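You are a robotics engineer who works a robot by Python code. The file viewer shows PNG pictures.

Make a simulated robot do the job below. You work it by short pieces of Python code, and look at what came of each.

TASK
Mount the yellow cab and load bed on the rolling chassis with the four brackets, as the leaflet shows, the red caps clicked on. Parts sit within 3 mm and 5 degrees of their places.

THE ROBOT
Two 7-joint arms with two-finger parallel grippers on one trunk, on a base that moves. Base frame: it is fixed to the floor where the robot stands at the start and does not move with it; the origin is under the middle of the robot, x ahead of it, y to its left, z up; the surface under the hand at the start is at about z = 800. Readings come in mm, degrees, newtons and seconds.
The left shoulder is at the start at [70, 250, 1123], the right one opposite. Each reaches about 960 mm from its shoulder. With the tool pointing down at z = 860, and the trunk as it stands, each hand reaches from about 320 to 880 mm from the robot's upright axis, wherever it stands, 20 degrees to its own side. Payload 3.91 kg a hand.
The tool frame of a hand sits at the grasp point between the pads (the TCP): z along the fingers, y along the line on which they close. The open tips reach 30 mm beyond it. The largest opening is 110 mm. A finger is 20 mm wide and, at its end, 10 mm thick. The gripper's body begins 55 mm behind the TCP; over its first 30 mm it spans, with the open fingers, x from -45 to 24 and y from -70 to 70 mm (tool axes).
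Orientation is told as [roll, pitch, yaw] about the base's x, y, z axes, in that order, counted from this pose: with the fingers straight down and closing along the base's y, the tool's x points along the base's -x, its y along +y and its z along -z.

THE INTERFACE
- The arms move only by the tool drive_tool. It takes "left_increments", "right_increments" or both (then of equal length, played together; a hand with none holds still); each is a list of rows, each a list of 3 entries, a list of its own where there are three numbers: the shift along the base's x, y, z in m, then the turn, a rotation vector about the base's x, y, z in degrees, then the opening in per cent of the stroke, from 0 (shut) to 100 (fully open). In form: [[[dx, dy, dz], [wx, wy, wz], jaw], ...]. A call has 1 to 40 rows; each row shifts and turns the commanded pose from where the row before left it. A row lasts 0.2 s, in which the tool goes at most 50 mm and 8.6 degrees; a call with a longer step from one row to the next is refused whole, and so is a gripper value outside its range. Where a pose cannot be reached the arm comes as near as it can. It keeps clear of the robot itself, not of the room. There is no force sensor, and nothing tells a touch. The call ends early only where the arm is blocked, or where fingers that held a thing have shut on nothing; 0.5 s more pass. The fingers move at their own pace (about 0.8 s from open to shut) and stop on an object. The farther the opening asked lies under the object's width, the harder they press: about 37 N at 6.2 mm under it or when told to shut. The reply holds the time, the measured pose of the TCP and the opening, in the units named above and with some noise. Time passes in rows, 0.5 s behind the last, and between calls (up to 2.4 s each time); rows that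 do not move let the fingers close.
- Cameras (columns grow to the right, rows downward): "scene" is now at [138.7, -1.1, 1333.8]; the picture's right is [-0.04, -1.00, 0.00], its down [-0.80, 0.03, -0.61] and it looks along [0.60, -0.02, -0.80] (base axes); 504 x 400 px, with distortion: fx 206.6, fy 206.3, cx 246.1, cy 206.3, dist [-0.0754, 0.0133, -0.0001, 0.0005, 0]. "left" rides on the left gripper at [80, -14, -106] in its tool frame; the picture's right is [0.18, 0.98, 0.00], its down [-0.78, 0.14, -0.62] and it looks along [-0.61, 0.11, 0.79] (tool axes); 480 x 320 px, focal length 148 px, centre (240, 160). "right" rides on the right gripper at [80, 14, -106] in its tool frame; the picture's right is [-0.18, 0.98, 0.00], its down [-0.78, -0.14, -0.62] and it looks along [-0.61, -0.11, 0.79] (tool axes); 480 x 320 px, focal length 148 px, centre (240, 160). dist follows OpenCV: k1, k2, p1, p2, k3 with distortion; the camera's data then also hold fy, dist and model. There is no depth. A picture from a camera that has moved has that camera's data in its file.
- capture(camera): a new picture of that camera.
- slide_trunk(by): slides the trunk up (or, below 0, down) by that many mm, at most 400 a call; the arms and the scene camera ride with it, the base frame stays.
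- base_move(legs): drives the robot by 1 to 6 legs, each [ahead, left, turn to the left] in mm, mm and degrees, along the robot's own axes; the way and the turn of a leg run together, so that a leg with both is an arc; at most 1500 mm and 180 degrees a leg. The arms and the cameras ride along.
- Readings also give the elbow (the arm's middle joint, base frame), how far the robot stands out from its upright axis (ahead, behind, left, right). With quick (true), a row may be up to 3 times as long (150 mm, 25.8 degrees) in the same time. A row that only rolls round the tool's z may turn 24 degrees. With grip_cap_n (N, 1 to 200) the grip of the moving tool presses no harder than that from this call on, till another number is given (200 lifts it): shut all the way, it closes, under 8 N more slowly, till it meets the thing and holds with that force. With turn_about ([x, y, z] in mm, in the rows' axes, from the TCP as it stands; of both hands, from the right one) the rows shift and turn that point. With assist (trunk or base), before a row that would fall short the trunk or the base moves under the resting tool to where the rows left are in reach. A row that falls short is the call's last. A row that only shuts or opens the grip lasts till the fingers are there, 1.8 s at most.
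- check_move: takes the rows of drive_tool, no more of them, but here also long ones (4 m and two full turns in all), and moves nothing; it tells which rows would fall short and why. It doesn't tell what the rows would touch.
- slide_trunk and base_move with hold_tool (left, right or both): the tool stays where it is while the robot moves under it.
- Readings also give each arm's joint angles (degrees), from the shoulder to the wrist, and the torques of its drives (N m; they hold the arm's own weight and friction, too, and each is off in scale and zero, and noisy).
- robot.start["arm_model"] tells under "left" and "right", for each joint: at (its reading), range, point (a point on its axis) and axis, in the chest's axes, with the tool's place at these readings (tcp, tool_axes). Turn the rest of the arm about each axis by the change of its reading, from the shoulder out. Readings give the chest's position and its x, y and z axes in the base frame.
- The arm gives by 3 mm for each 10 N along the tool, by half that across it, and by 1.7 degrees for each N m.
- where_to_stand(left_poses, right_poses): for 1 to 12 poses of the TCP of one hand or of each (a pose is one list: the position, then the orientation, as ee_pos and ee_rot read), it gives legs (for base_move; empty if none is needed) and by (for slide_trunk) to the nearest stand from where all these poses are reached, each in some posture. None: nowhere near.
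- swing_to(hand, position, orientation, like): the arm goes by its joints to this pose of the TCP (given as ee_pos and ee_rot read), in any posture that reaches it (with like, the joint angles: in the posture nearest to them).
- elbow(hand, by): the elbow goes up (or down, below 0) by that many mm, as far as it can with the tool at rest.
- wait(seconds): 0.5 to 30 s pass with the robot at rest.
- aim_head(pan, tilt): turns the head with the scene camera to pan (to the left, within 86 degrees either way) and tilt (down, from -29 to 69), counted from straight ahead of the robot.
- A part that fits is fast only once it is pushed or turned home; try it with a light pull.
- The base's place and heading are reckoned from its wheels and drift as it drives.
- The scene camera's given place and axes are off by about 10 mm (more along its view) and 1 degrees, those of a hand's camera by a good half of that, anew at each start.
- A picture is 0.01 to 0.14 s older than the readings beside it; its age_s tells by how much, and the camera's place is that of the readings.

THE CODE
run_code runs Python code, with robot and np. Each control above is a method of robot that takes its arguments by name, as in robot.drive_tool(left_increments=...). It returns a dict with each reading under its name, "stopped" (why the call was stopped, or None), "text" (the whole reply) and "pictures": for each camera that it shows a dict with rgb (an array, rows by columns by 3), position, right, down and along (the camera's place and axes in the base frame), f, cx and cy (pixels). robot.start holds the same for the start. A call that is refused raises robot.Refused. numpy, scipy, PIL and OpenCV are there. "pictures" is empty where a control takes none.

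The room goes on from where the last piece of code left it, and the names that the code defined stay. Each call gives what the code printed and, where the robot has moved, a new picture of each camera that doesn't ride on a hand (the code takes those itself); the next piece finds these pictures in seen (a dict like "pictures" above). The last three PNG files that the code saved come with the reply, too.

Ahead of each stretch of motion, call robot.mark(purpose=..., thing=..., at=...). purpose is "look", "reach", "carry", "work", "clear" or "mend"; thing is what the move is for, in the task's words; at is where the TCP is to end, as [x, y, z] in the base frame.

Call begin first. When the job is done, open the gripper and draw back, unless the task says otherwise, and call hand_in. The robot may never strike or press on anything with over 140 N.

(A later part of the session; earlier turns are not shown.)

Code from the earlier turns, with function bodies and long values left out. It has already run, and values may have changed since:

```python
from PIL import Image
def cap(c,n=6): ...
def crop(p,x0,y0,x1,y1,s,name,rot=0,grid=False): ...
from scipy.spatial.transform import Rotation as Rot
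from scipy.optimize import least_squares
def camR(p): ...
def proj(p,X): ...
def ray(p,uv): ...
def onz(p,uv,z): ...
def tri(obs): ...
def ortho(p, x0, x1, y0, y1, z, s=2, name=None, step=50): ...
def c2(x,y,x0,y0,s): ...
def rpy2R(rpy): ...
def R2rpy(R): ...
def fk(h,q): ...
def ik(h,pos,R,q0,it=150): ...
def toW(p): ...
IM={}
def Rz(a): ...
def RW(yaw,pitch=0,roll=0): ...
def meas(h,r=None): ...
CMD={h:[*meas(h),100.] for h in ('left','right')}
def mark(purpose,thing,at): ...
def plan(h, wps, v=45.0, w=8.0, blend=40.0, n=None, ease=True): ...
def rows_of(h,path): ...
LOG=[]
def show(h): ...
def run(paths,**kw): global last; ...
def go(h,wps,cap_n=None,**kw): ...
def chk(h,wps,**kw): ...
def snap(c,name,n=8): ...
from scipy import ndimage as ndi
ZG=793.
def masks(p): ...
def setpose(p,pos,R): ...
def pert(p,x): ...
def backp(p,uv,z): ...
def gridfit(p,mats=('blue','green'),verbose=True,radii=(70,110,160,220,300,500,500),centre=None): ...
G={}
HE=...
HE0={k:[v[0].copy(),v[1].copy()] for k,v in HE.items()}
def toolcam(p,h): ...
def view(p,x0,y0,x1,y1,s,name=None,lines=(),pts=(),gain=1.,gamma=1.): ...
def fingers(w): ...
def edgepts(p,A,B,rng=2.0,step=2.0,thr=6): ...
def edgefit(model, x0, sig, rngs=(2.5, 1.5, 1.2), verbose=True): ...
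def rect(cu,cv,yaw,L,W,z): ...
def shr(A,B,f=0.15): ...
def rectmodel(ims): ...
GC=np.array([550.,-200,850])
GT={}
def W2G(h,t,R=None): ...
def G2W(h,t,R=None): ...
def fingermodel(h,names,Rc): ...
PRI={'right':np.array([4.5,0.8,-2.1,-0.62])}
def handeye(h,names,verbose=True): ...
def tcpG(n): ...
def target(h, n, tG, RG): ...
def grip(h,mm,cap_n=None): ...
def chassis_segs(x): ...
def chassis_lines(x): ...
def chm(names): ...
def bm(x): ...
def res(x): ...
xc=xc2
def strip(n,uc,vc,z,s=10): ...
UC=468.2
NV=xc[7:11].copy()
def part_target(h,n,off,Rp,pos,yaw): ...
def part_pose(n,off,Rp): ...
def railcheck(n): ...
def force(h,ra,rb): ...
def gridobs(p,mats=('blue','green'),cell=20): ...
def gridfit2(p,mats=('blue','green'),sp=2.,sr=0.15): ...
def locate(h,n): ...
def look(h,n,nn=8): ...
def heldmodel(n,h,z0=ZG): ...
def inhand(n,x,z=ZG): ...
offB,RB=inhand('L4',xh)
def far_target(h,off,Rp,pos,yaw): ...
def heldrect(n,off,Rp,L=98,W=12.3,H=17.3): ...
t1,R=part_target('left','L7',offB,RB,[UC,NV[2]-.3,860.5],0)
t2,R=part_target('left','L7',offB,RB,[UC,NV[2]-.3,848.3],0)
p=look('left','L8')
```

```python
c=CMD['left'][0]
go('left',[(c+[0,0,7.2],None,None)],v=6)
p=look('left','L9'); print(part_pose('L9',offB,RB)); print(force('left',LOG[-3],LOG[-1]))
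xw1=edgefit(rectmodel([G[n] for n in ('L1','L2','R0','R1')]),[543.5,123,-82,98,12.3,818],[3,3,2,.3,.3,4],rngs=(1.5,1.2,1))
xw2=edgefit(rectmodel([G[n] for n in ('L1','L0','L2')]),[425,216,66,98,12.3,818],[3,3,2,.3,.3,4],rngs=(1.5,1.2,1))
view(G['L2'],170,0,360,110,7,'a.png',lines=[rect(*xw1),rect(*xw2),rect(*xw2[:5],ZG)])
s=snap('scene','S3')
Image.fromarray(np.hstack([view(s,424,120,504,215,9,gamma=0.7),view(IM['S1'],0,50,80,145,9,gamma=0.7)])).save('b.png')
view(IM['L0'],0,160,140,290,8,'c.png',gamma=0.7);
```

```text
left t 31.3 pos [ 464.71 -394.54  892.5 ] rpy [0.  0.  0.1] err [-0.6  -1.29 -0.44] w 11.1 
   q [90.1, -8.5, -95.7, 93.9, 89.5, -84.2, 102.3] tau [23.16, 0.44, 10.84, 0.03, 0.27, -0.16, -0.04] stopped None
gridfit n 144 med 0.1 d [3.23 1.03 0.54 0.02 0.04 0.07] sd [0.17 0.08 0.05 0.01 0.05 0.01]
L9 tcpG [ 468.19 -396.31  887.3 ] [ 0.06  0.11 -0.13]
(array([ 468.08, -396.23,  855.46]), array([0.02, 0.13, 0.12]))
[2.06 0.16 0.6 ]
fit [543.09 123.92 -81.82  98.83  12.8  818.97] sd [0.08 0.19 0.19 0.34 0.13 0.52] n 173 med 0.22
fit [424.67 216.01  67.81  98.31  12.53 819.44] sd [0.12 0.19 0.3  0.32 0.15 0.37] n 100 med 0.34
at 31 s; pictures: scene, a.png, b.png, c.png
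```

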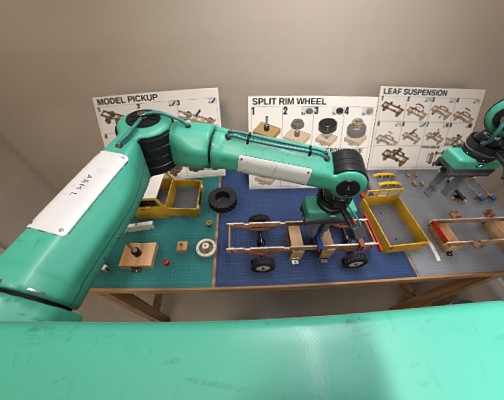

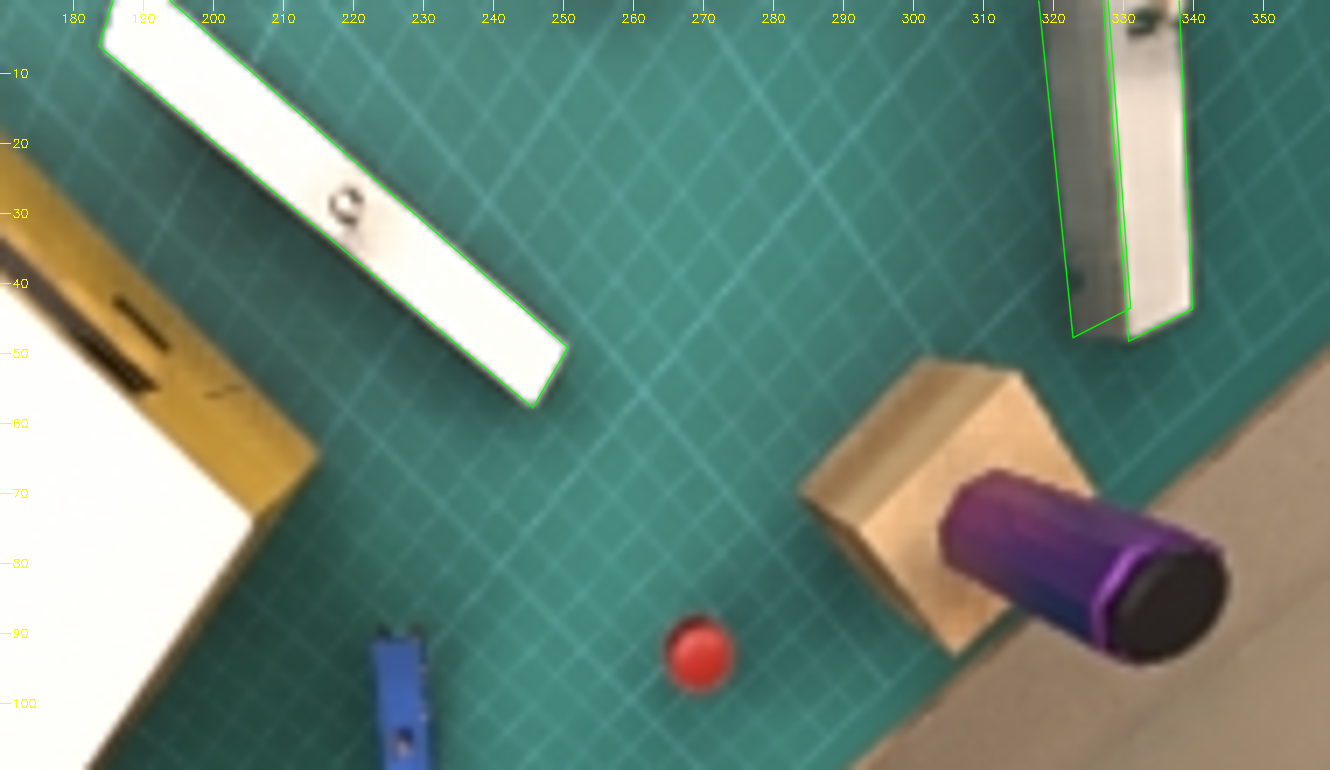

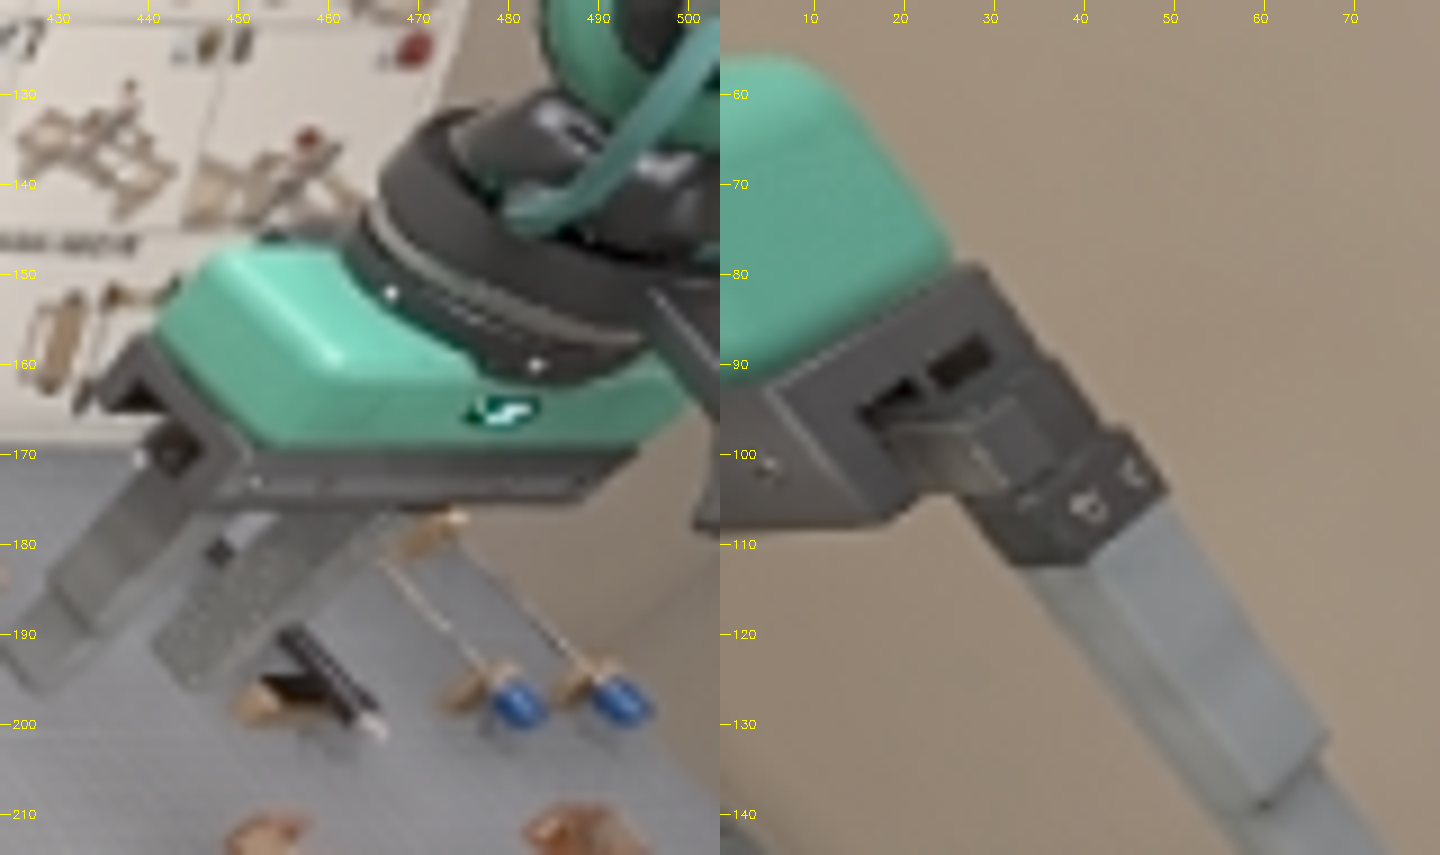

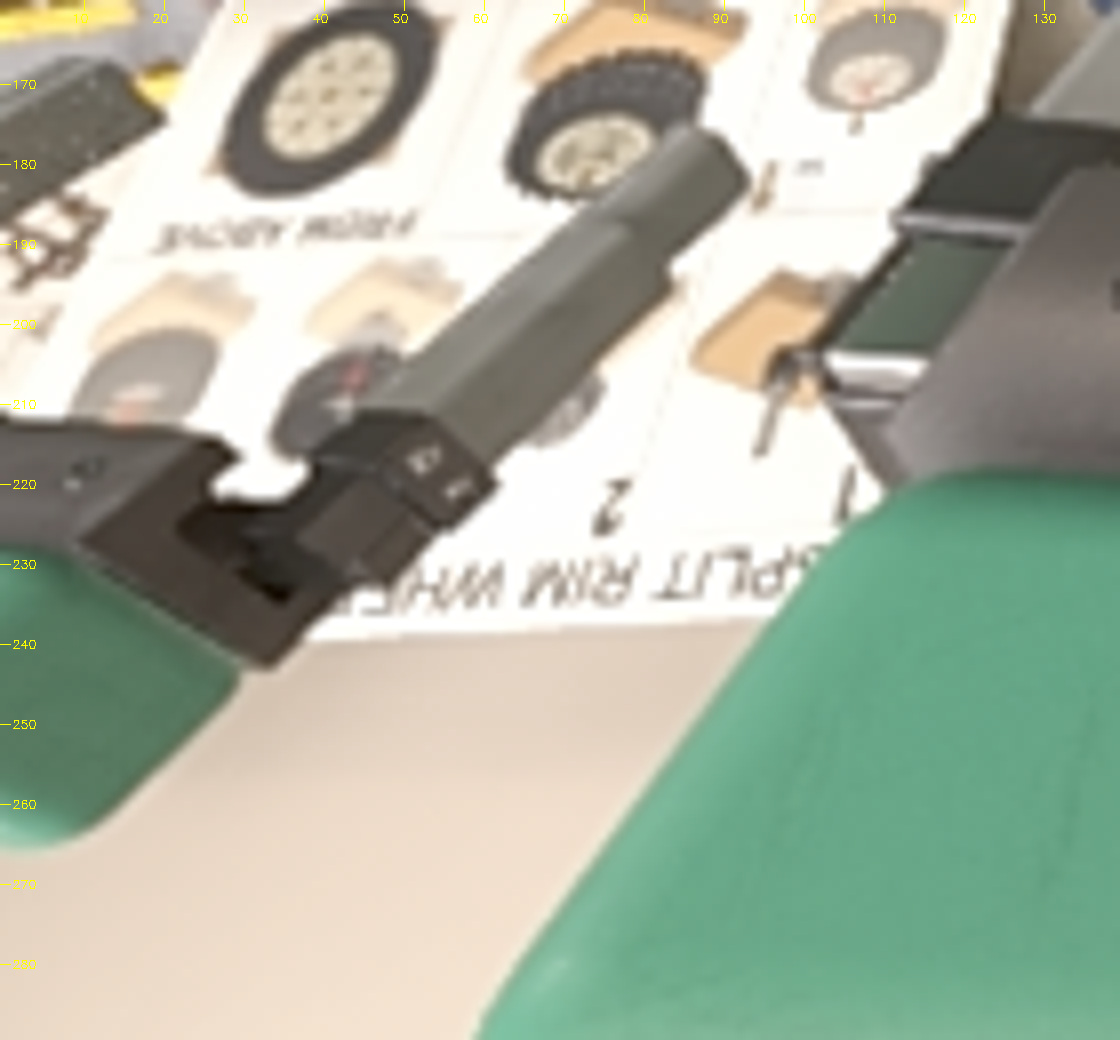

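```python
c=CMD['left'][0]
go('left',[(c+[0,0.2,-11],None,None)],v=6)
p=look('left','L10'); print(part_pose('L10',offB,RB)); print(force('left',LOG[-2],LOG[-1]))
c=CMD['left'][0]
go('left',[(c+[0,0,10.6],None,None)],v=8)
p=look('left','L11'); print(part_pose('L11',offB,RB)); print(force('left',LOG[-3],LOG[-1]))
Image.fromarray(np.hstack([view(G[n],215,88,260,190,10) for n in ('L8','L10','L11')])).save('a.png')
```

```text
left t 32.1 pos [ 464.48 -395.41  890.9 ] rpy [-0.1  0.   0.1] err [-0.84 -2.36  8.96] w 11.1 
   q [89.7, -8.5, -95.8, 93.6, 89.2, -84.0, 102.1] tau [14.73, -2.06, 2.14, 0.18, 0.24, 0.32, -0.07] stopped None
gridfit n 136 med 0.1 d [ 3.42  2.3   0.47 -0.1   0.03  0.08] sd [0.18 0.08 0.05 0.01 0.05 0.01]
L10 tcpG [ 468.17 -396.1   885.63] [-0.16  0.1  -0.12]
(array([ 468.06, -396.14,  853.79]), array([-0.2 ,  0.12,  0.13]))
[ -1.45  -4.6  -24.72]
left t 33.0 pos [ 464.11 -394.48  892.  ] rpy [0.1 0.  0.1] err [-1.21 -1.43 -0.54] w 11.1 
   q [89.9, -8.5, -95.6, 93.8, 89.4, -84.4, 102.3] tau [22.95, 0.31, 10.62, 0.26, 0.24, -0.05, -0.02] stopped None
gridfit n 142 med 0.1 d [ 4.09  1.12  0.28 -0.06  0.09  0.08] sd [0.17 0.08 0.05 0.01 0.05 0.01]
L11 tcpG [ 468.36 -396.3   886.45] [ 0.07  0.16 -0.12]
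(array([ 468.23, -396.2 ,  854.61]), array([0.04, 0.18, 0.13]))
[-0.36  0.01 -0.5 ]
at 33 s; pictures: scene, a.png
```

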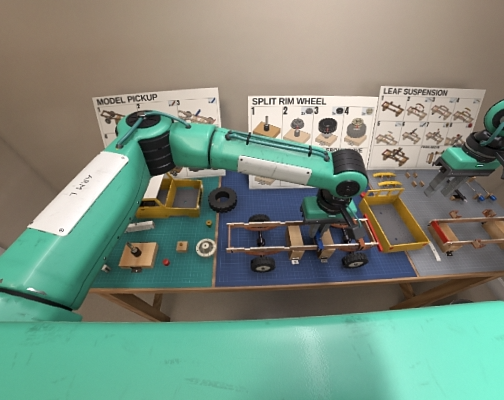

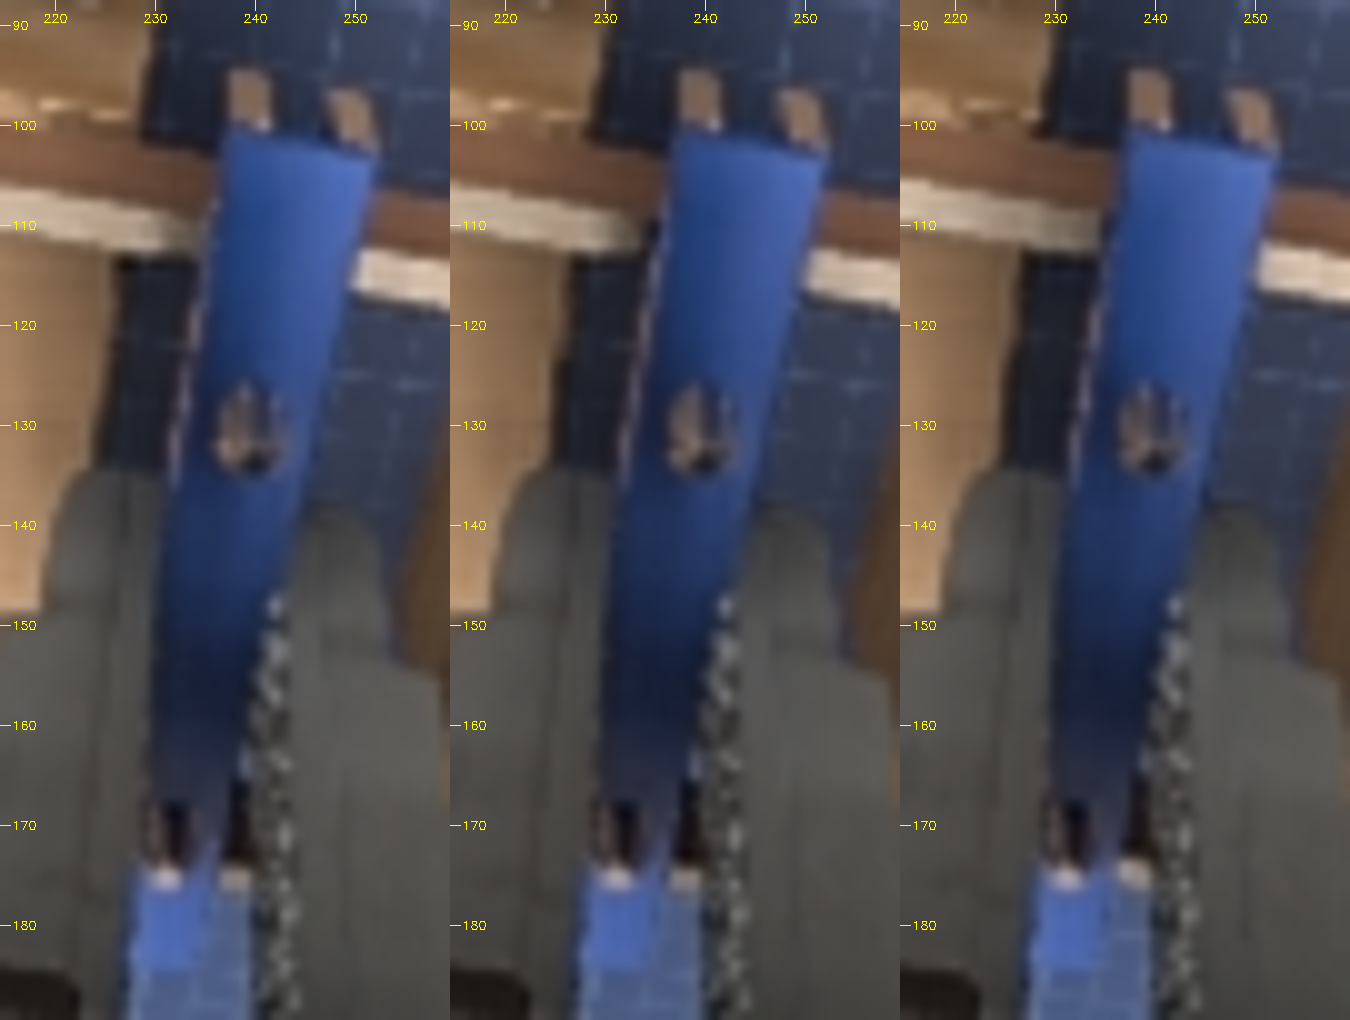

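```python
def reds(p):
    r=p['rgb'].astype(float); m=(r[...,0]>1.9*r[...,1])&(r[...,0]>1.7*r[...,2])&(r[...,0]>70)&(r[...,1]<1.25*r[...,2]+3)
    lab,n=ndi.label(m); out=[]
    for i in range(1,n+1):
        yy,xx=np.nonzero(lab==i)
        if len(yy)>=3: out.append((round(xx.mean(),1),round(yy.mean(),1),len(yy)))
    return out
for n in ('S0','S1','S2','S3','R0','R1','R2','R5','R12','L0','L1','L2','L5'):
    p=G.get(n,IM[n]); print(n,[(tuple(onz(p,b[:2],800)[:2].round().astype(int).tolist()),b[2]) for b in reds(p)])
def zoomat(n,X,h=12,s=15):
    p=G.get(n,IM[n]); u,v=np.round(proj(p,X)).astype(int); u=int(np.clip(u,h,p['rgb'].shape[1]-h)); v=int(np.clip(v,h,p['rgb'].shape[0]-h)); return view(p,u-h,v-h,u+h,v+h,s)
def circ(c,r): return [np.array(c)+[r*np.cos(a),r*np.sin(a),0] for a in np.linspace(0,2*np.pi,25)]
Image.fromarray(np.vstack([np.hstack([ortho(G[n],620,690,-660,-590,802,5,None,step=10) for n in ('R0','R1','R2','L0')]),np.hstack([ortho(G[n],515,585,210,280,802,5,None,step=10) for n in ('R1','L1','L2','L3')])])).save('a.png')
view(IM['S2'],220,90,300,175,12,'b.png',gamma=0.7)
view(G['L5'],0,0,480,320,3,'c.png');
```

```text
S0 [((635, -613), 14), ((868, 174), 6), ((539, 243), 16), ((415, 14), 15)]
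S1 [((1096, -1411), 5), ((865, 189), 4), ((641, -625), 14), ((541, 236), 16), ((419, 8), 25)]
S2 [((865, 188), 3), ((642, -625), 14), ((541, 236), 17), ((471, -602), 11), ((438, -601), 15), ((418, 9), 21)]
S3 [((1096, -1410), 4), ((639, -624), 11), ((549, -596), 8), ((520, -829), 4), ((438, -599), 22), ((418, 8), 22)]
R0 [((407, -636), 26), ((428, -641), 5), ((858, 197), 13), ((523, -635), 3), ((655, -631), 18), ((1153, 348), 3)]
R1 [((553, 246), 92), ((516, -626), 4), ((655, -632), 42), ((847, 211), 9)]
R2 [((386, -655), 47), ((412, -656), 29), ((471, -656), 22), ((490, -655), 3), ((511, -651), 23), ((425, -874), 27), ((655, -632), 26)]
R5 [((477, -583), 427), ((450, -848), 9), ((524, -849), 11), ((529, -859), 3), ((1621, -2068), 8)]
R12 [((466, -520), 961), ((470, -792), 245), ((1348, 64), 3)]
L0 [((427, 12), 27), ((553, 246), 14), ((617, -289), 3), ((655, -629), 28)]
L1 [((427, 13), 28), ((552, 245), 12), ((865, 151), 3)]
L2 [((552, 246), 61), ((878, 146), 33), ((1383, -48), 5)]
L5 [((455, -616), 754), ((440, -641), 5), ((429, -1), 6), ((572, -615), 54), ((658, -627), 39), ((1005, 435), 9)]
at 33 s; pictures: a.png, b.png, c.png
```

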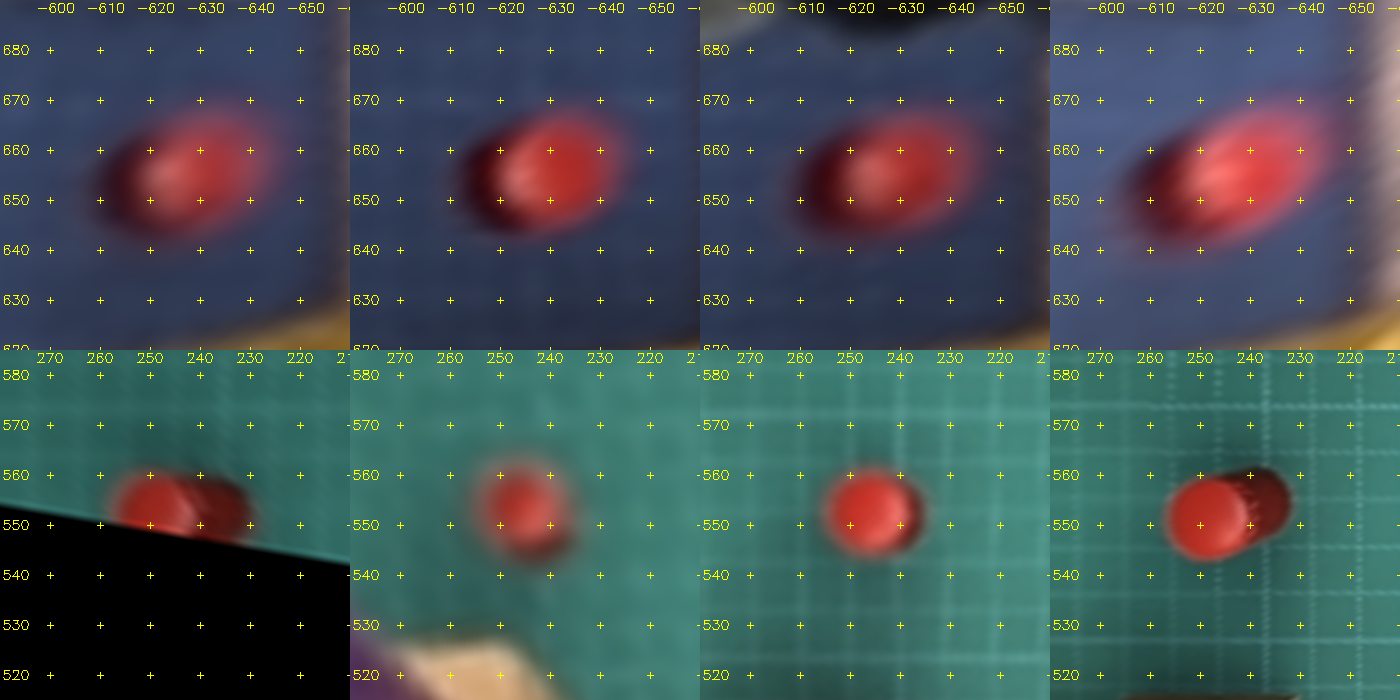

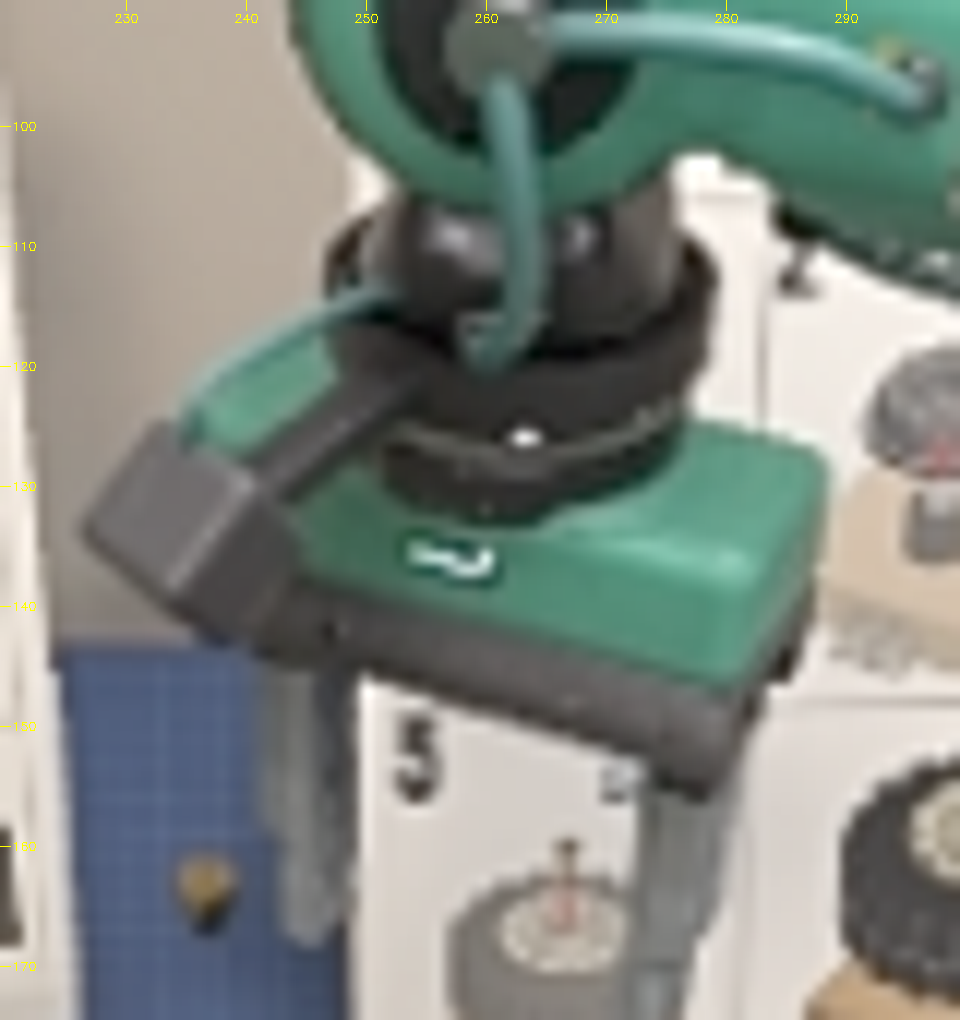

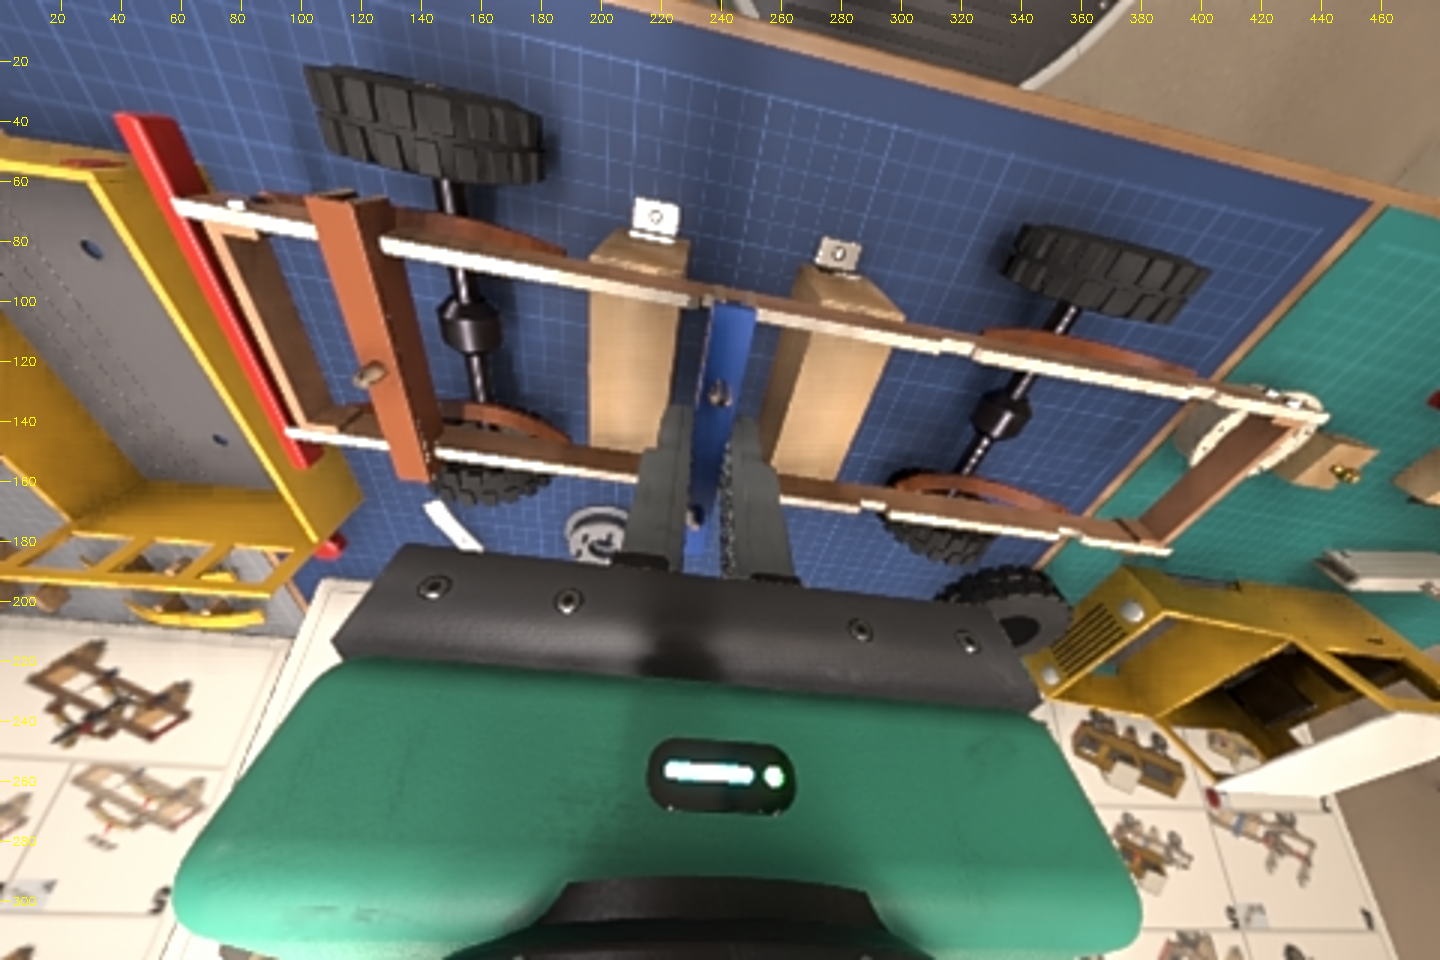

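```python
Image.fromarray(np.vstack([ortho(G[n],330,1000,-1350,350,ZG,0.9,None,step=100) for n in ('R0','R12')])).save('a.png')
Image.fromarray(np.vstack([np.hstack([ortho(G[n],660,860,-130,310,ZG,1.7,None) for n in ns]) for ns in (('R0','R1'),('R2','L0'),('L2','L3'))])).save('b.png')
view(G['L2'],110,120,180,190,14,'c.png');
```

```text
at 33 s; pictures: a.png, b.png, c.png
```

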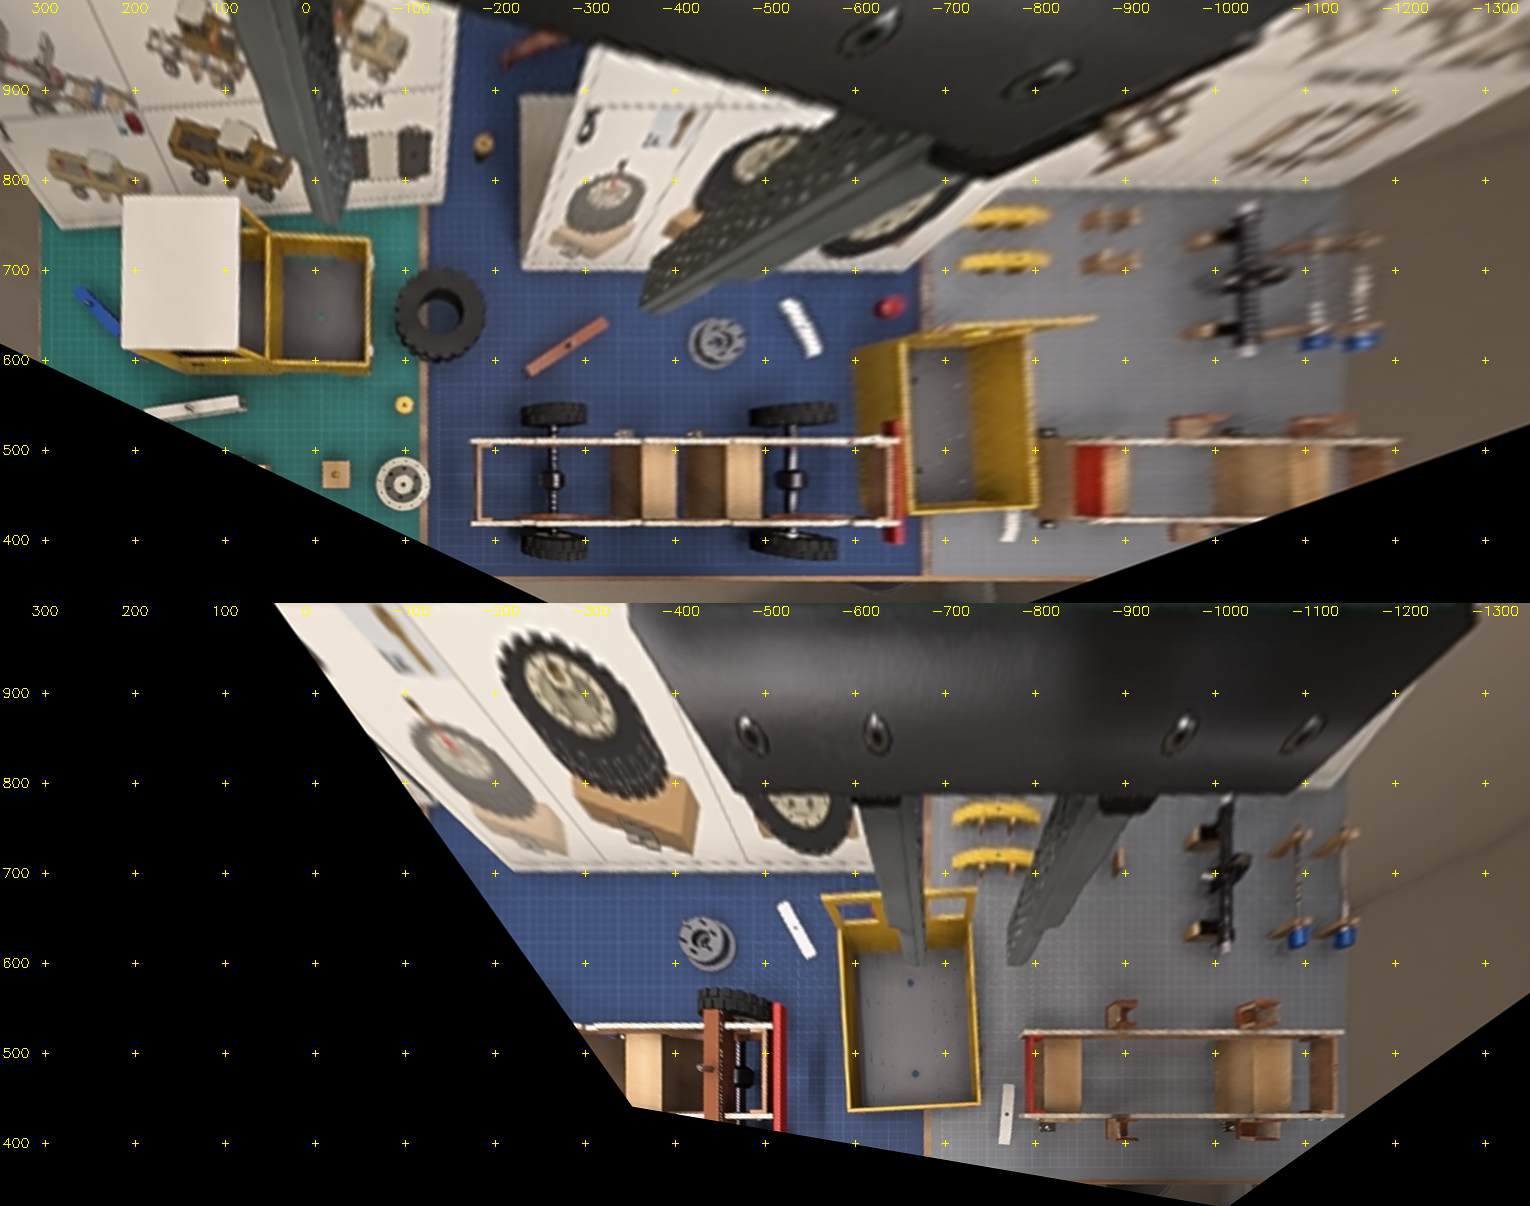

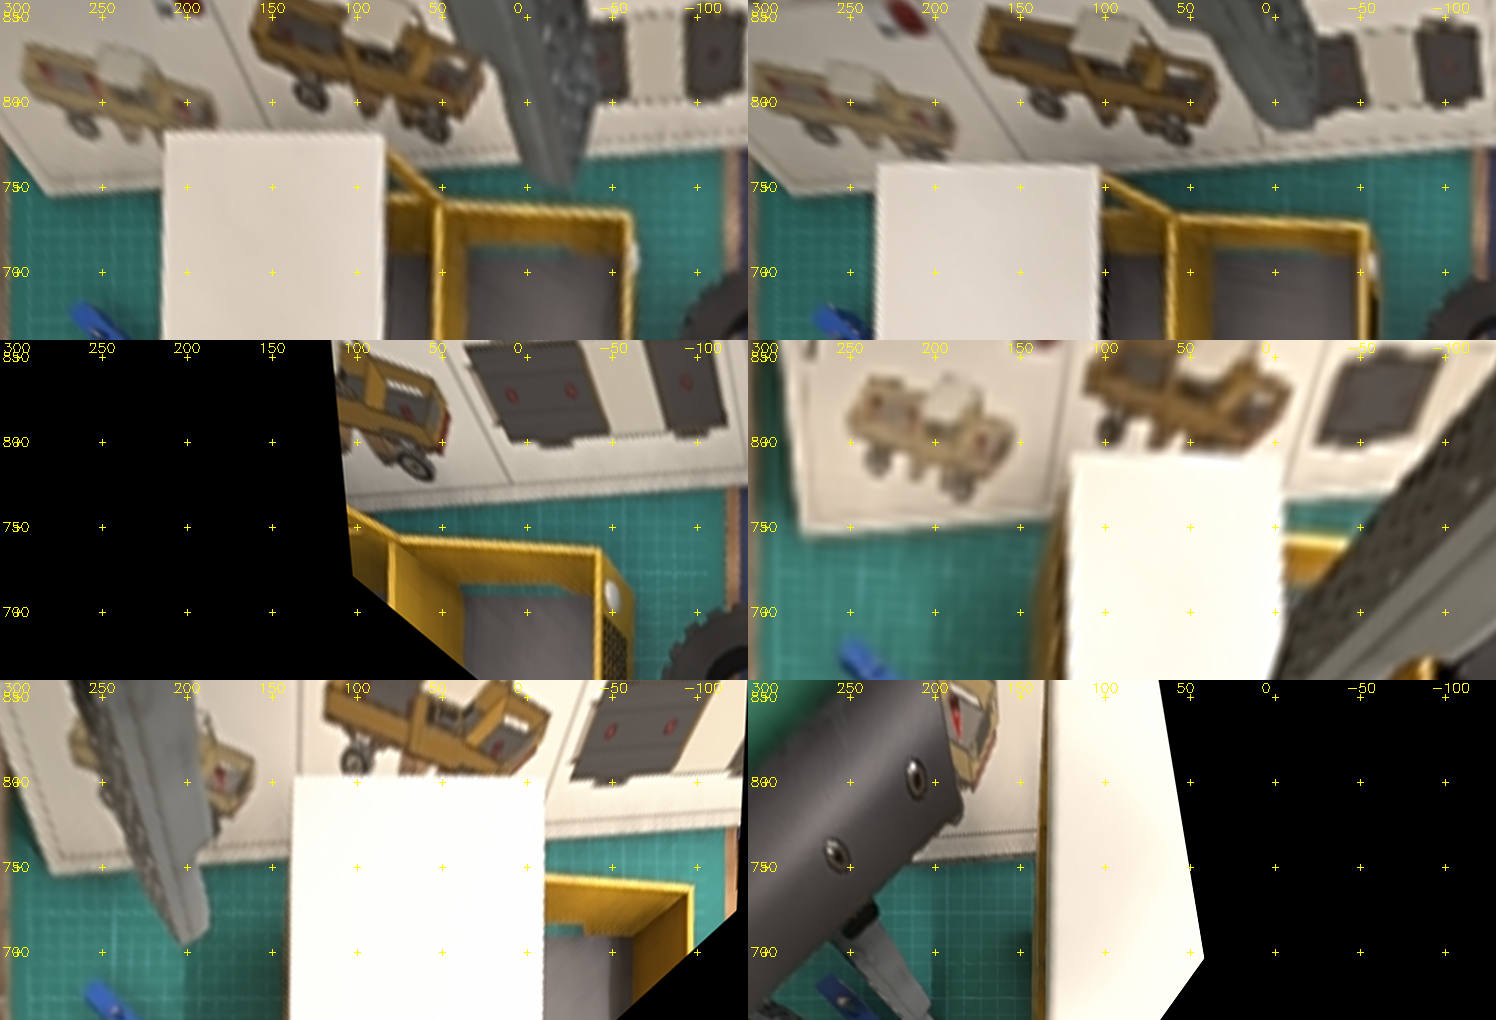

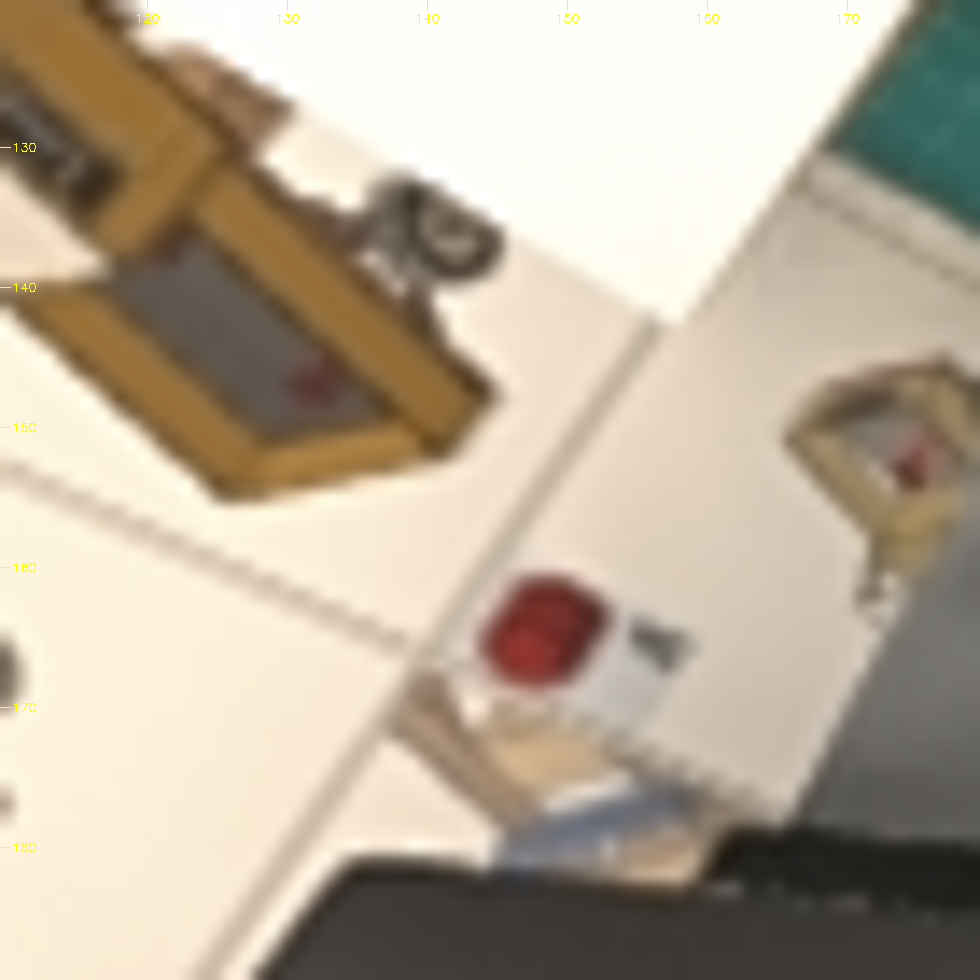

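```python
c=CMD['left'][0]; Rc=CMD['left'][1]
mark('clear','blue bracket',c+[0,0,60])
run({'left':[(c+[0,.3,-2.5],Rc,0.),(c+[0,.3,-2.5],Rc,26/1.1)]})
handeye('left',['L1','L2','L3','L4','L5','L6','L9'])
Rg=RW(xw1[2]+90,-8); tg=np.array([xw1[0],xw1[1],ZG+17])-Rg@[0,0,20]
t,R=G2W('left',tg,Rg)
mark('reach','white bracket',t)
c=CMD['left'][0]
go('left',[(c+[0,0,55],None,30),([t[0]-5,t[1]-10,950],R,110),(t+[0,0,42],R,110)],blend=45)
p=look('left','L12')
xw1=edgefit(rectmodel([G[n] for n in ('L12','L2','R0','R1')]),xw1,[3,3,2,.3,.3,4],rngs=(1.5,1.2,1))
view(p,0,0,480,240,3,'a.png',lines=[rect(*xw1)]);view(p,160,80,320,200,8,'b.png',lines=[rect(*xw1),rect(*xw1[:5],ZG)]);
```

```text
left t 33.7 pos [ 464.78 -392.39  889.8 ] rpy [ 0.1 -0.1 -0.2] err [-0.54  0.37 -0.24] w 26.3 
   q [89.7, -8.5, -95.9, 94.0, 89.0, -84.2, 102.1] tau [22.98, -0.97, 11.18, -0.13, 0.27, -0.16, -0.09] stopped None
left x [ 6.4   3.03 -1.52 -0.43 -0.44  0.05  4.51 -2.94 -5.38  0.    0.08 -0.04]
[[ 0.37  0.25  0.08  0.44 -1.06 -0.11]
 [ 0.39  0.89 -1.06  0.13  0.15 -0.25]
 [ 0.87  0.01  1.24 -0.82  0.59  0.43]
 [-0.16  2.3  -0.2  -0.67  0.15  1.18]
 [-1.53 -0.55 -1.12 -0.25 -0.1  -0.26]
 [ 0.57 -1.83  0.89  0.24  0.03 -0.47]
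 [-0.3  -0.75 -0.18 -0.2  -0.35 -0.23]]
left t 38.1 pos [535.96 124.74 877.6 ] rpy [ 0.1 -8.1  8.1] err [ 0.32 -1.71  0.44] w 109.7 
   q [89.0, 68.8, -98.6, 125.2, 76.6, -78.9, 65.9] tau [16.27, 0.79, 9.06, 0.82, 0.02, 0.07, 0.02] stopped None
gridfit n 197 med 0.1 d [-1.33  0.63 -1.46 -0.11  0.09  0.03] sd [0.09 0.09 0.03 0.02 0.03 0.01]
L12 tcpG [539.23 122.32 870.59] [ 0.02 -7.91  8.1 ]
fit [543.09 124.   -81.8   98.62  12.79 818.69] sd [0.07 0.11 0.17 0.2  0.11 0.18] n 207 med 0.23
at 38 s; pictures: scene, a.png, b.png
```

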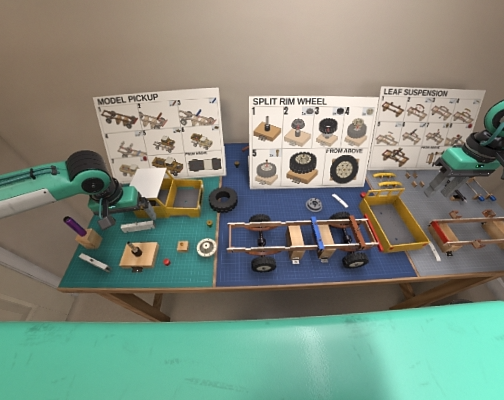

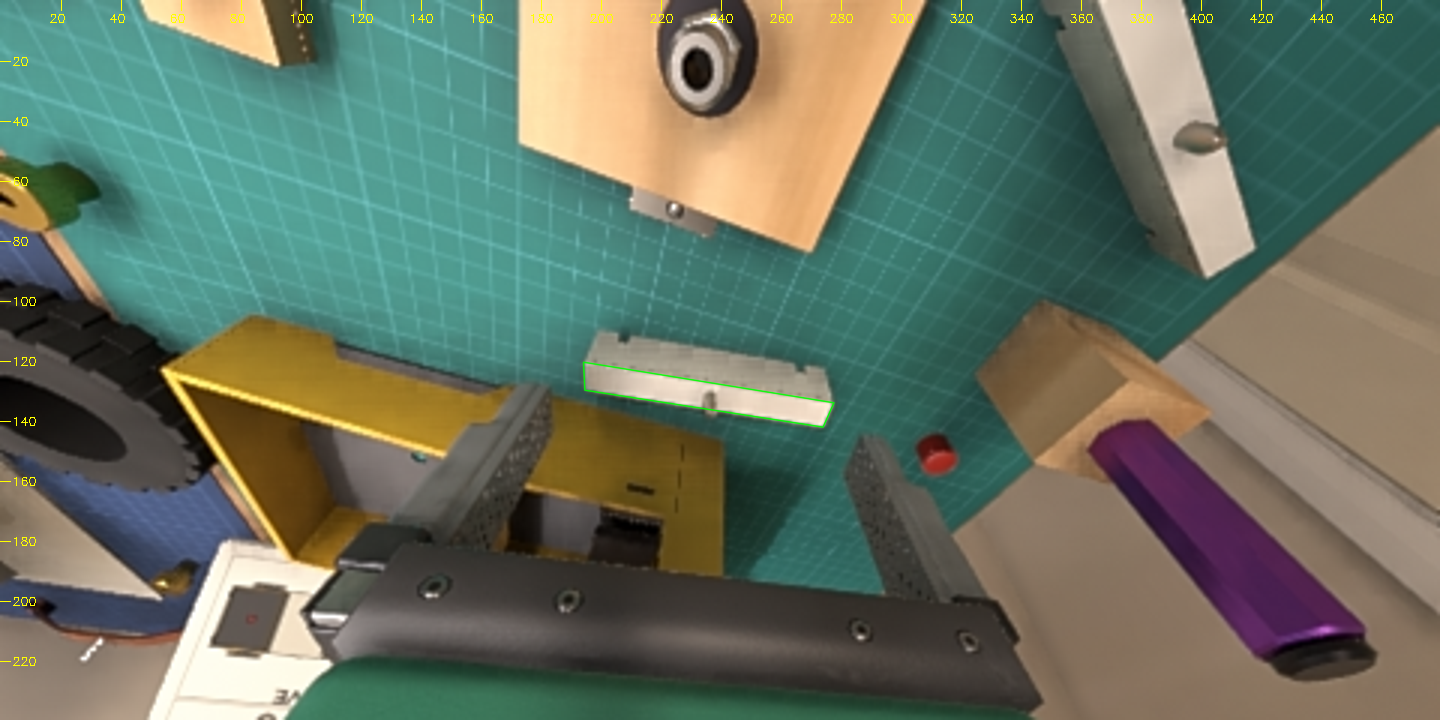

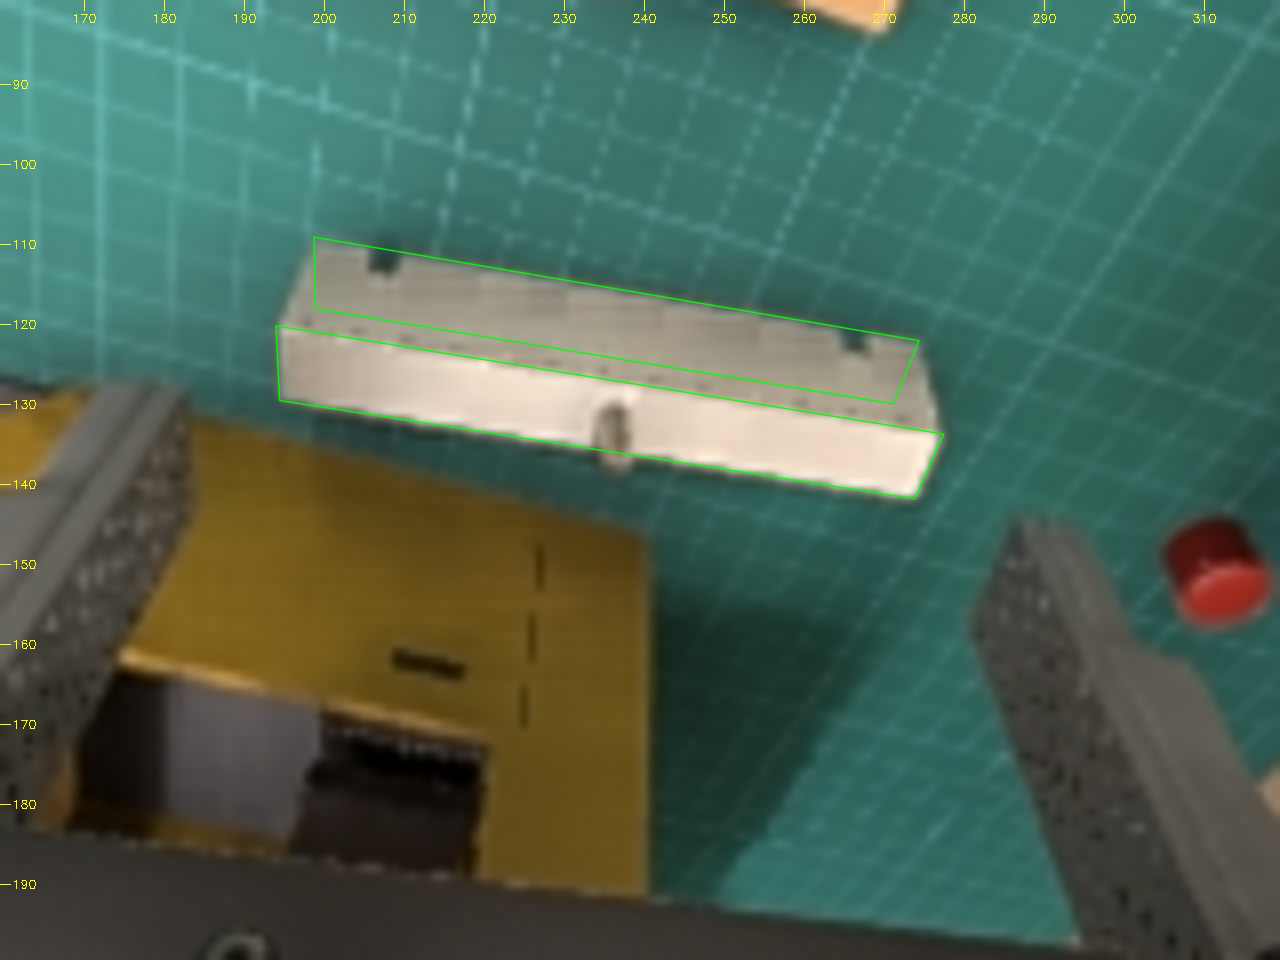

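```python
def handeye(h,names,verbose=True):
    def unpack(x): return HE0[h][0]+x[:3],HE0[h][1]@Rot.from_rotvec(x[3:6],degrees=True).as_matrix().T,x[6:9],Rot.from_rotvec(x[9:12],degrees=True).as_matrix()
    pr=PRI[h]
    def res(x):
        c,Rc,d,Rg=unpack(x); r=[]
        for n in names:
            t,R=G[n]['tcp']; s=max(0.8,(G[n]['position'][2]-ZG)/400)
            r+=list((Rg@(t+R@c-GC)+GC+d-G[n]['position'])/s)
            r+=list(Rot.from_matrix(Rg@R@Rc.T@camR(G[n])).as_rotvec(degrees=True)/0.12)
        return np.r_[r,(x[:3]-pr[:3])/0.15,(x[5]-pr[3])/0.15,x[3:5]/0.6,x[6:9]/10,x[9:11]/0.1,x[11]/1]
    s=least_squares(res,np.zeros(12)); c,Rc,d,Rg=unpack(s.x); HE[h]=[c,Rc]; GT[h]=(d,Rg)
    if verbose: print(h,'x',s.x,'rms',s.fun[:-12].reshape(-1,6).std(0))
LN=['L1','L2','L3','L4','L5','L6','L9','L12']; handeye('left',LN)
t,R=target('left','L12',tg,Rg)
go('left',[(t,R,110)],v=25)
grip('left',0,30)
p=look('left','L13')
def endheld(n,z0=ZG):
    def m(x):
        c=rect(*x); b=rect(*x[:5],z0); p=G[n]
        return [(p,*shr(c[0],c[1],.08)),(p,*shr(c[2],c[3],.15)),(p,*shr(b[0],b[1],.18)),(p,*shr(c[0],b[0])),(p,*shr(c[1],b[1])),(p,*shr(c[1],c[2])),(p,*shr(c[3],c[0]))]
    return m
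xh=edgefit(endheld('L13'),xw1,[3,3,2,.3,.1,.1])
offB,RB=inhand('L13',xh)
view(p,160,80,320,200,8,'a.png',lines=[rect(*xh),rect(*xh[:5],ZG)]);
```

```text
left x [ 5.28  2.1  -1.55 -0.42 -0.42  0.04  3.07 -2.37 -5.54 -0.    0.07 -0.04] rms [0.77 1.28 0.89 0.56 0.47 0.51]
left t 39.3 pos [535.89 124.86 834.8 ] rpy [ 0.1 -8.1  8.1] err [-2.1  -2.02 -1.73] w 109.7 
   q [86.2, 67.7, -102.5, 123.7, 72.0, -74.2, 67.1] tau [15.57, 0.11, 8.9, 1.3, -0.01, 0.08, 0.03] stopped None
left t 40.1 pos [537.27 123.87 836.1 ] rpy [ 0.2 -8.   8.1] err [-0.71 -3.02 -0.43] w 97.3 
   q [86.3, 67.6, -102.5, 123.5, 72.2, -74.4, 67.0] tau [16.28, 0.14, 9.37, 0.68, 0.06, -0.05, 0.01] stopped None
gridfit n 216 med 0.1 d [-1.48  1.38 -0.15 -0.09  0.05  0.  ] sd [0.08 0.06 0.04 0.02 0.03 0.01]
L13 tcpG [538.96 122.75 830.3 ] [ 0.13 -7.86  8.08]
fit [543.38 123.57 -81.83  98.52  12.78 818.63] sd [0.11 0.09 0.21 0.16 0.09 0.11] n 123 med 0.28
in hand [ 0.66  0.1  37.56] [ 6.27  6.08 89.76]
at 40 s; pictures: scene, a.png
```

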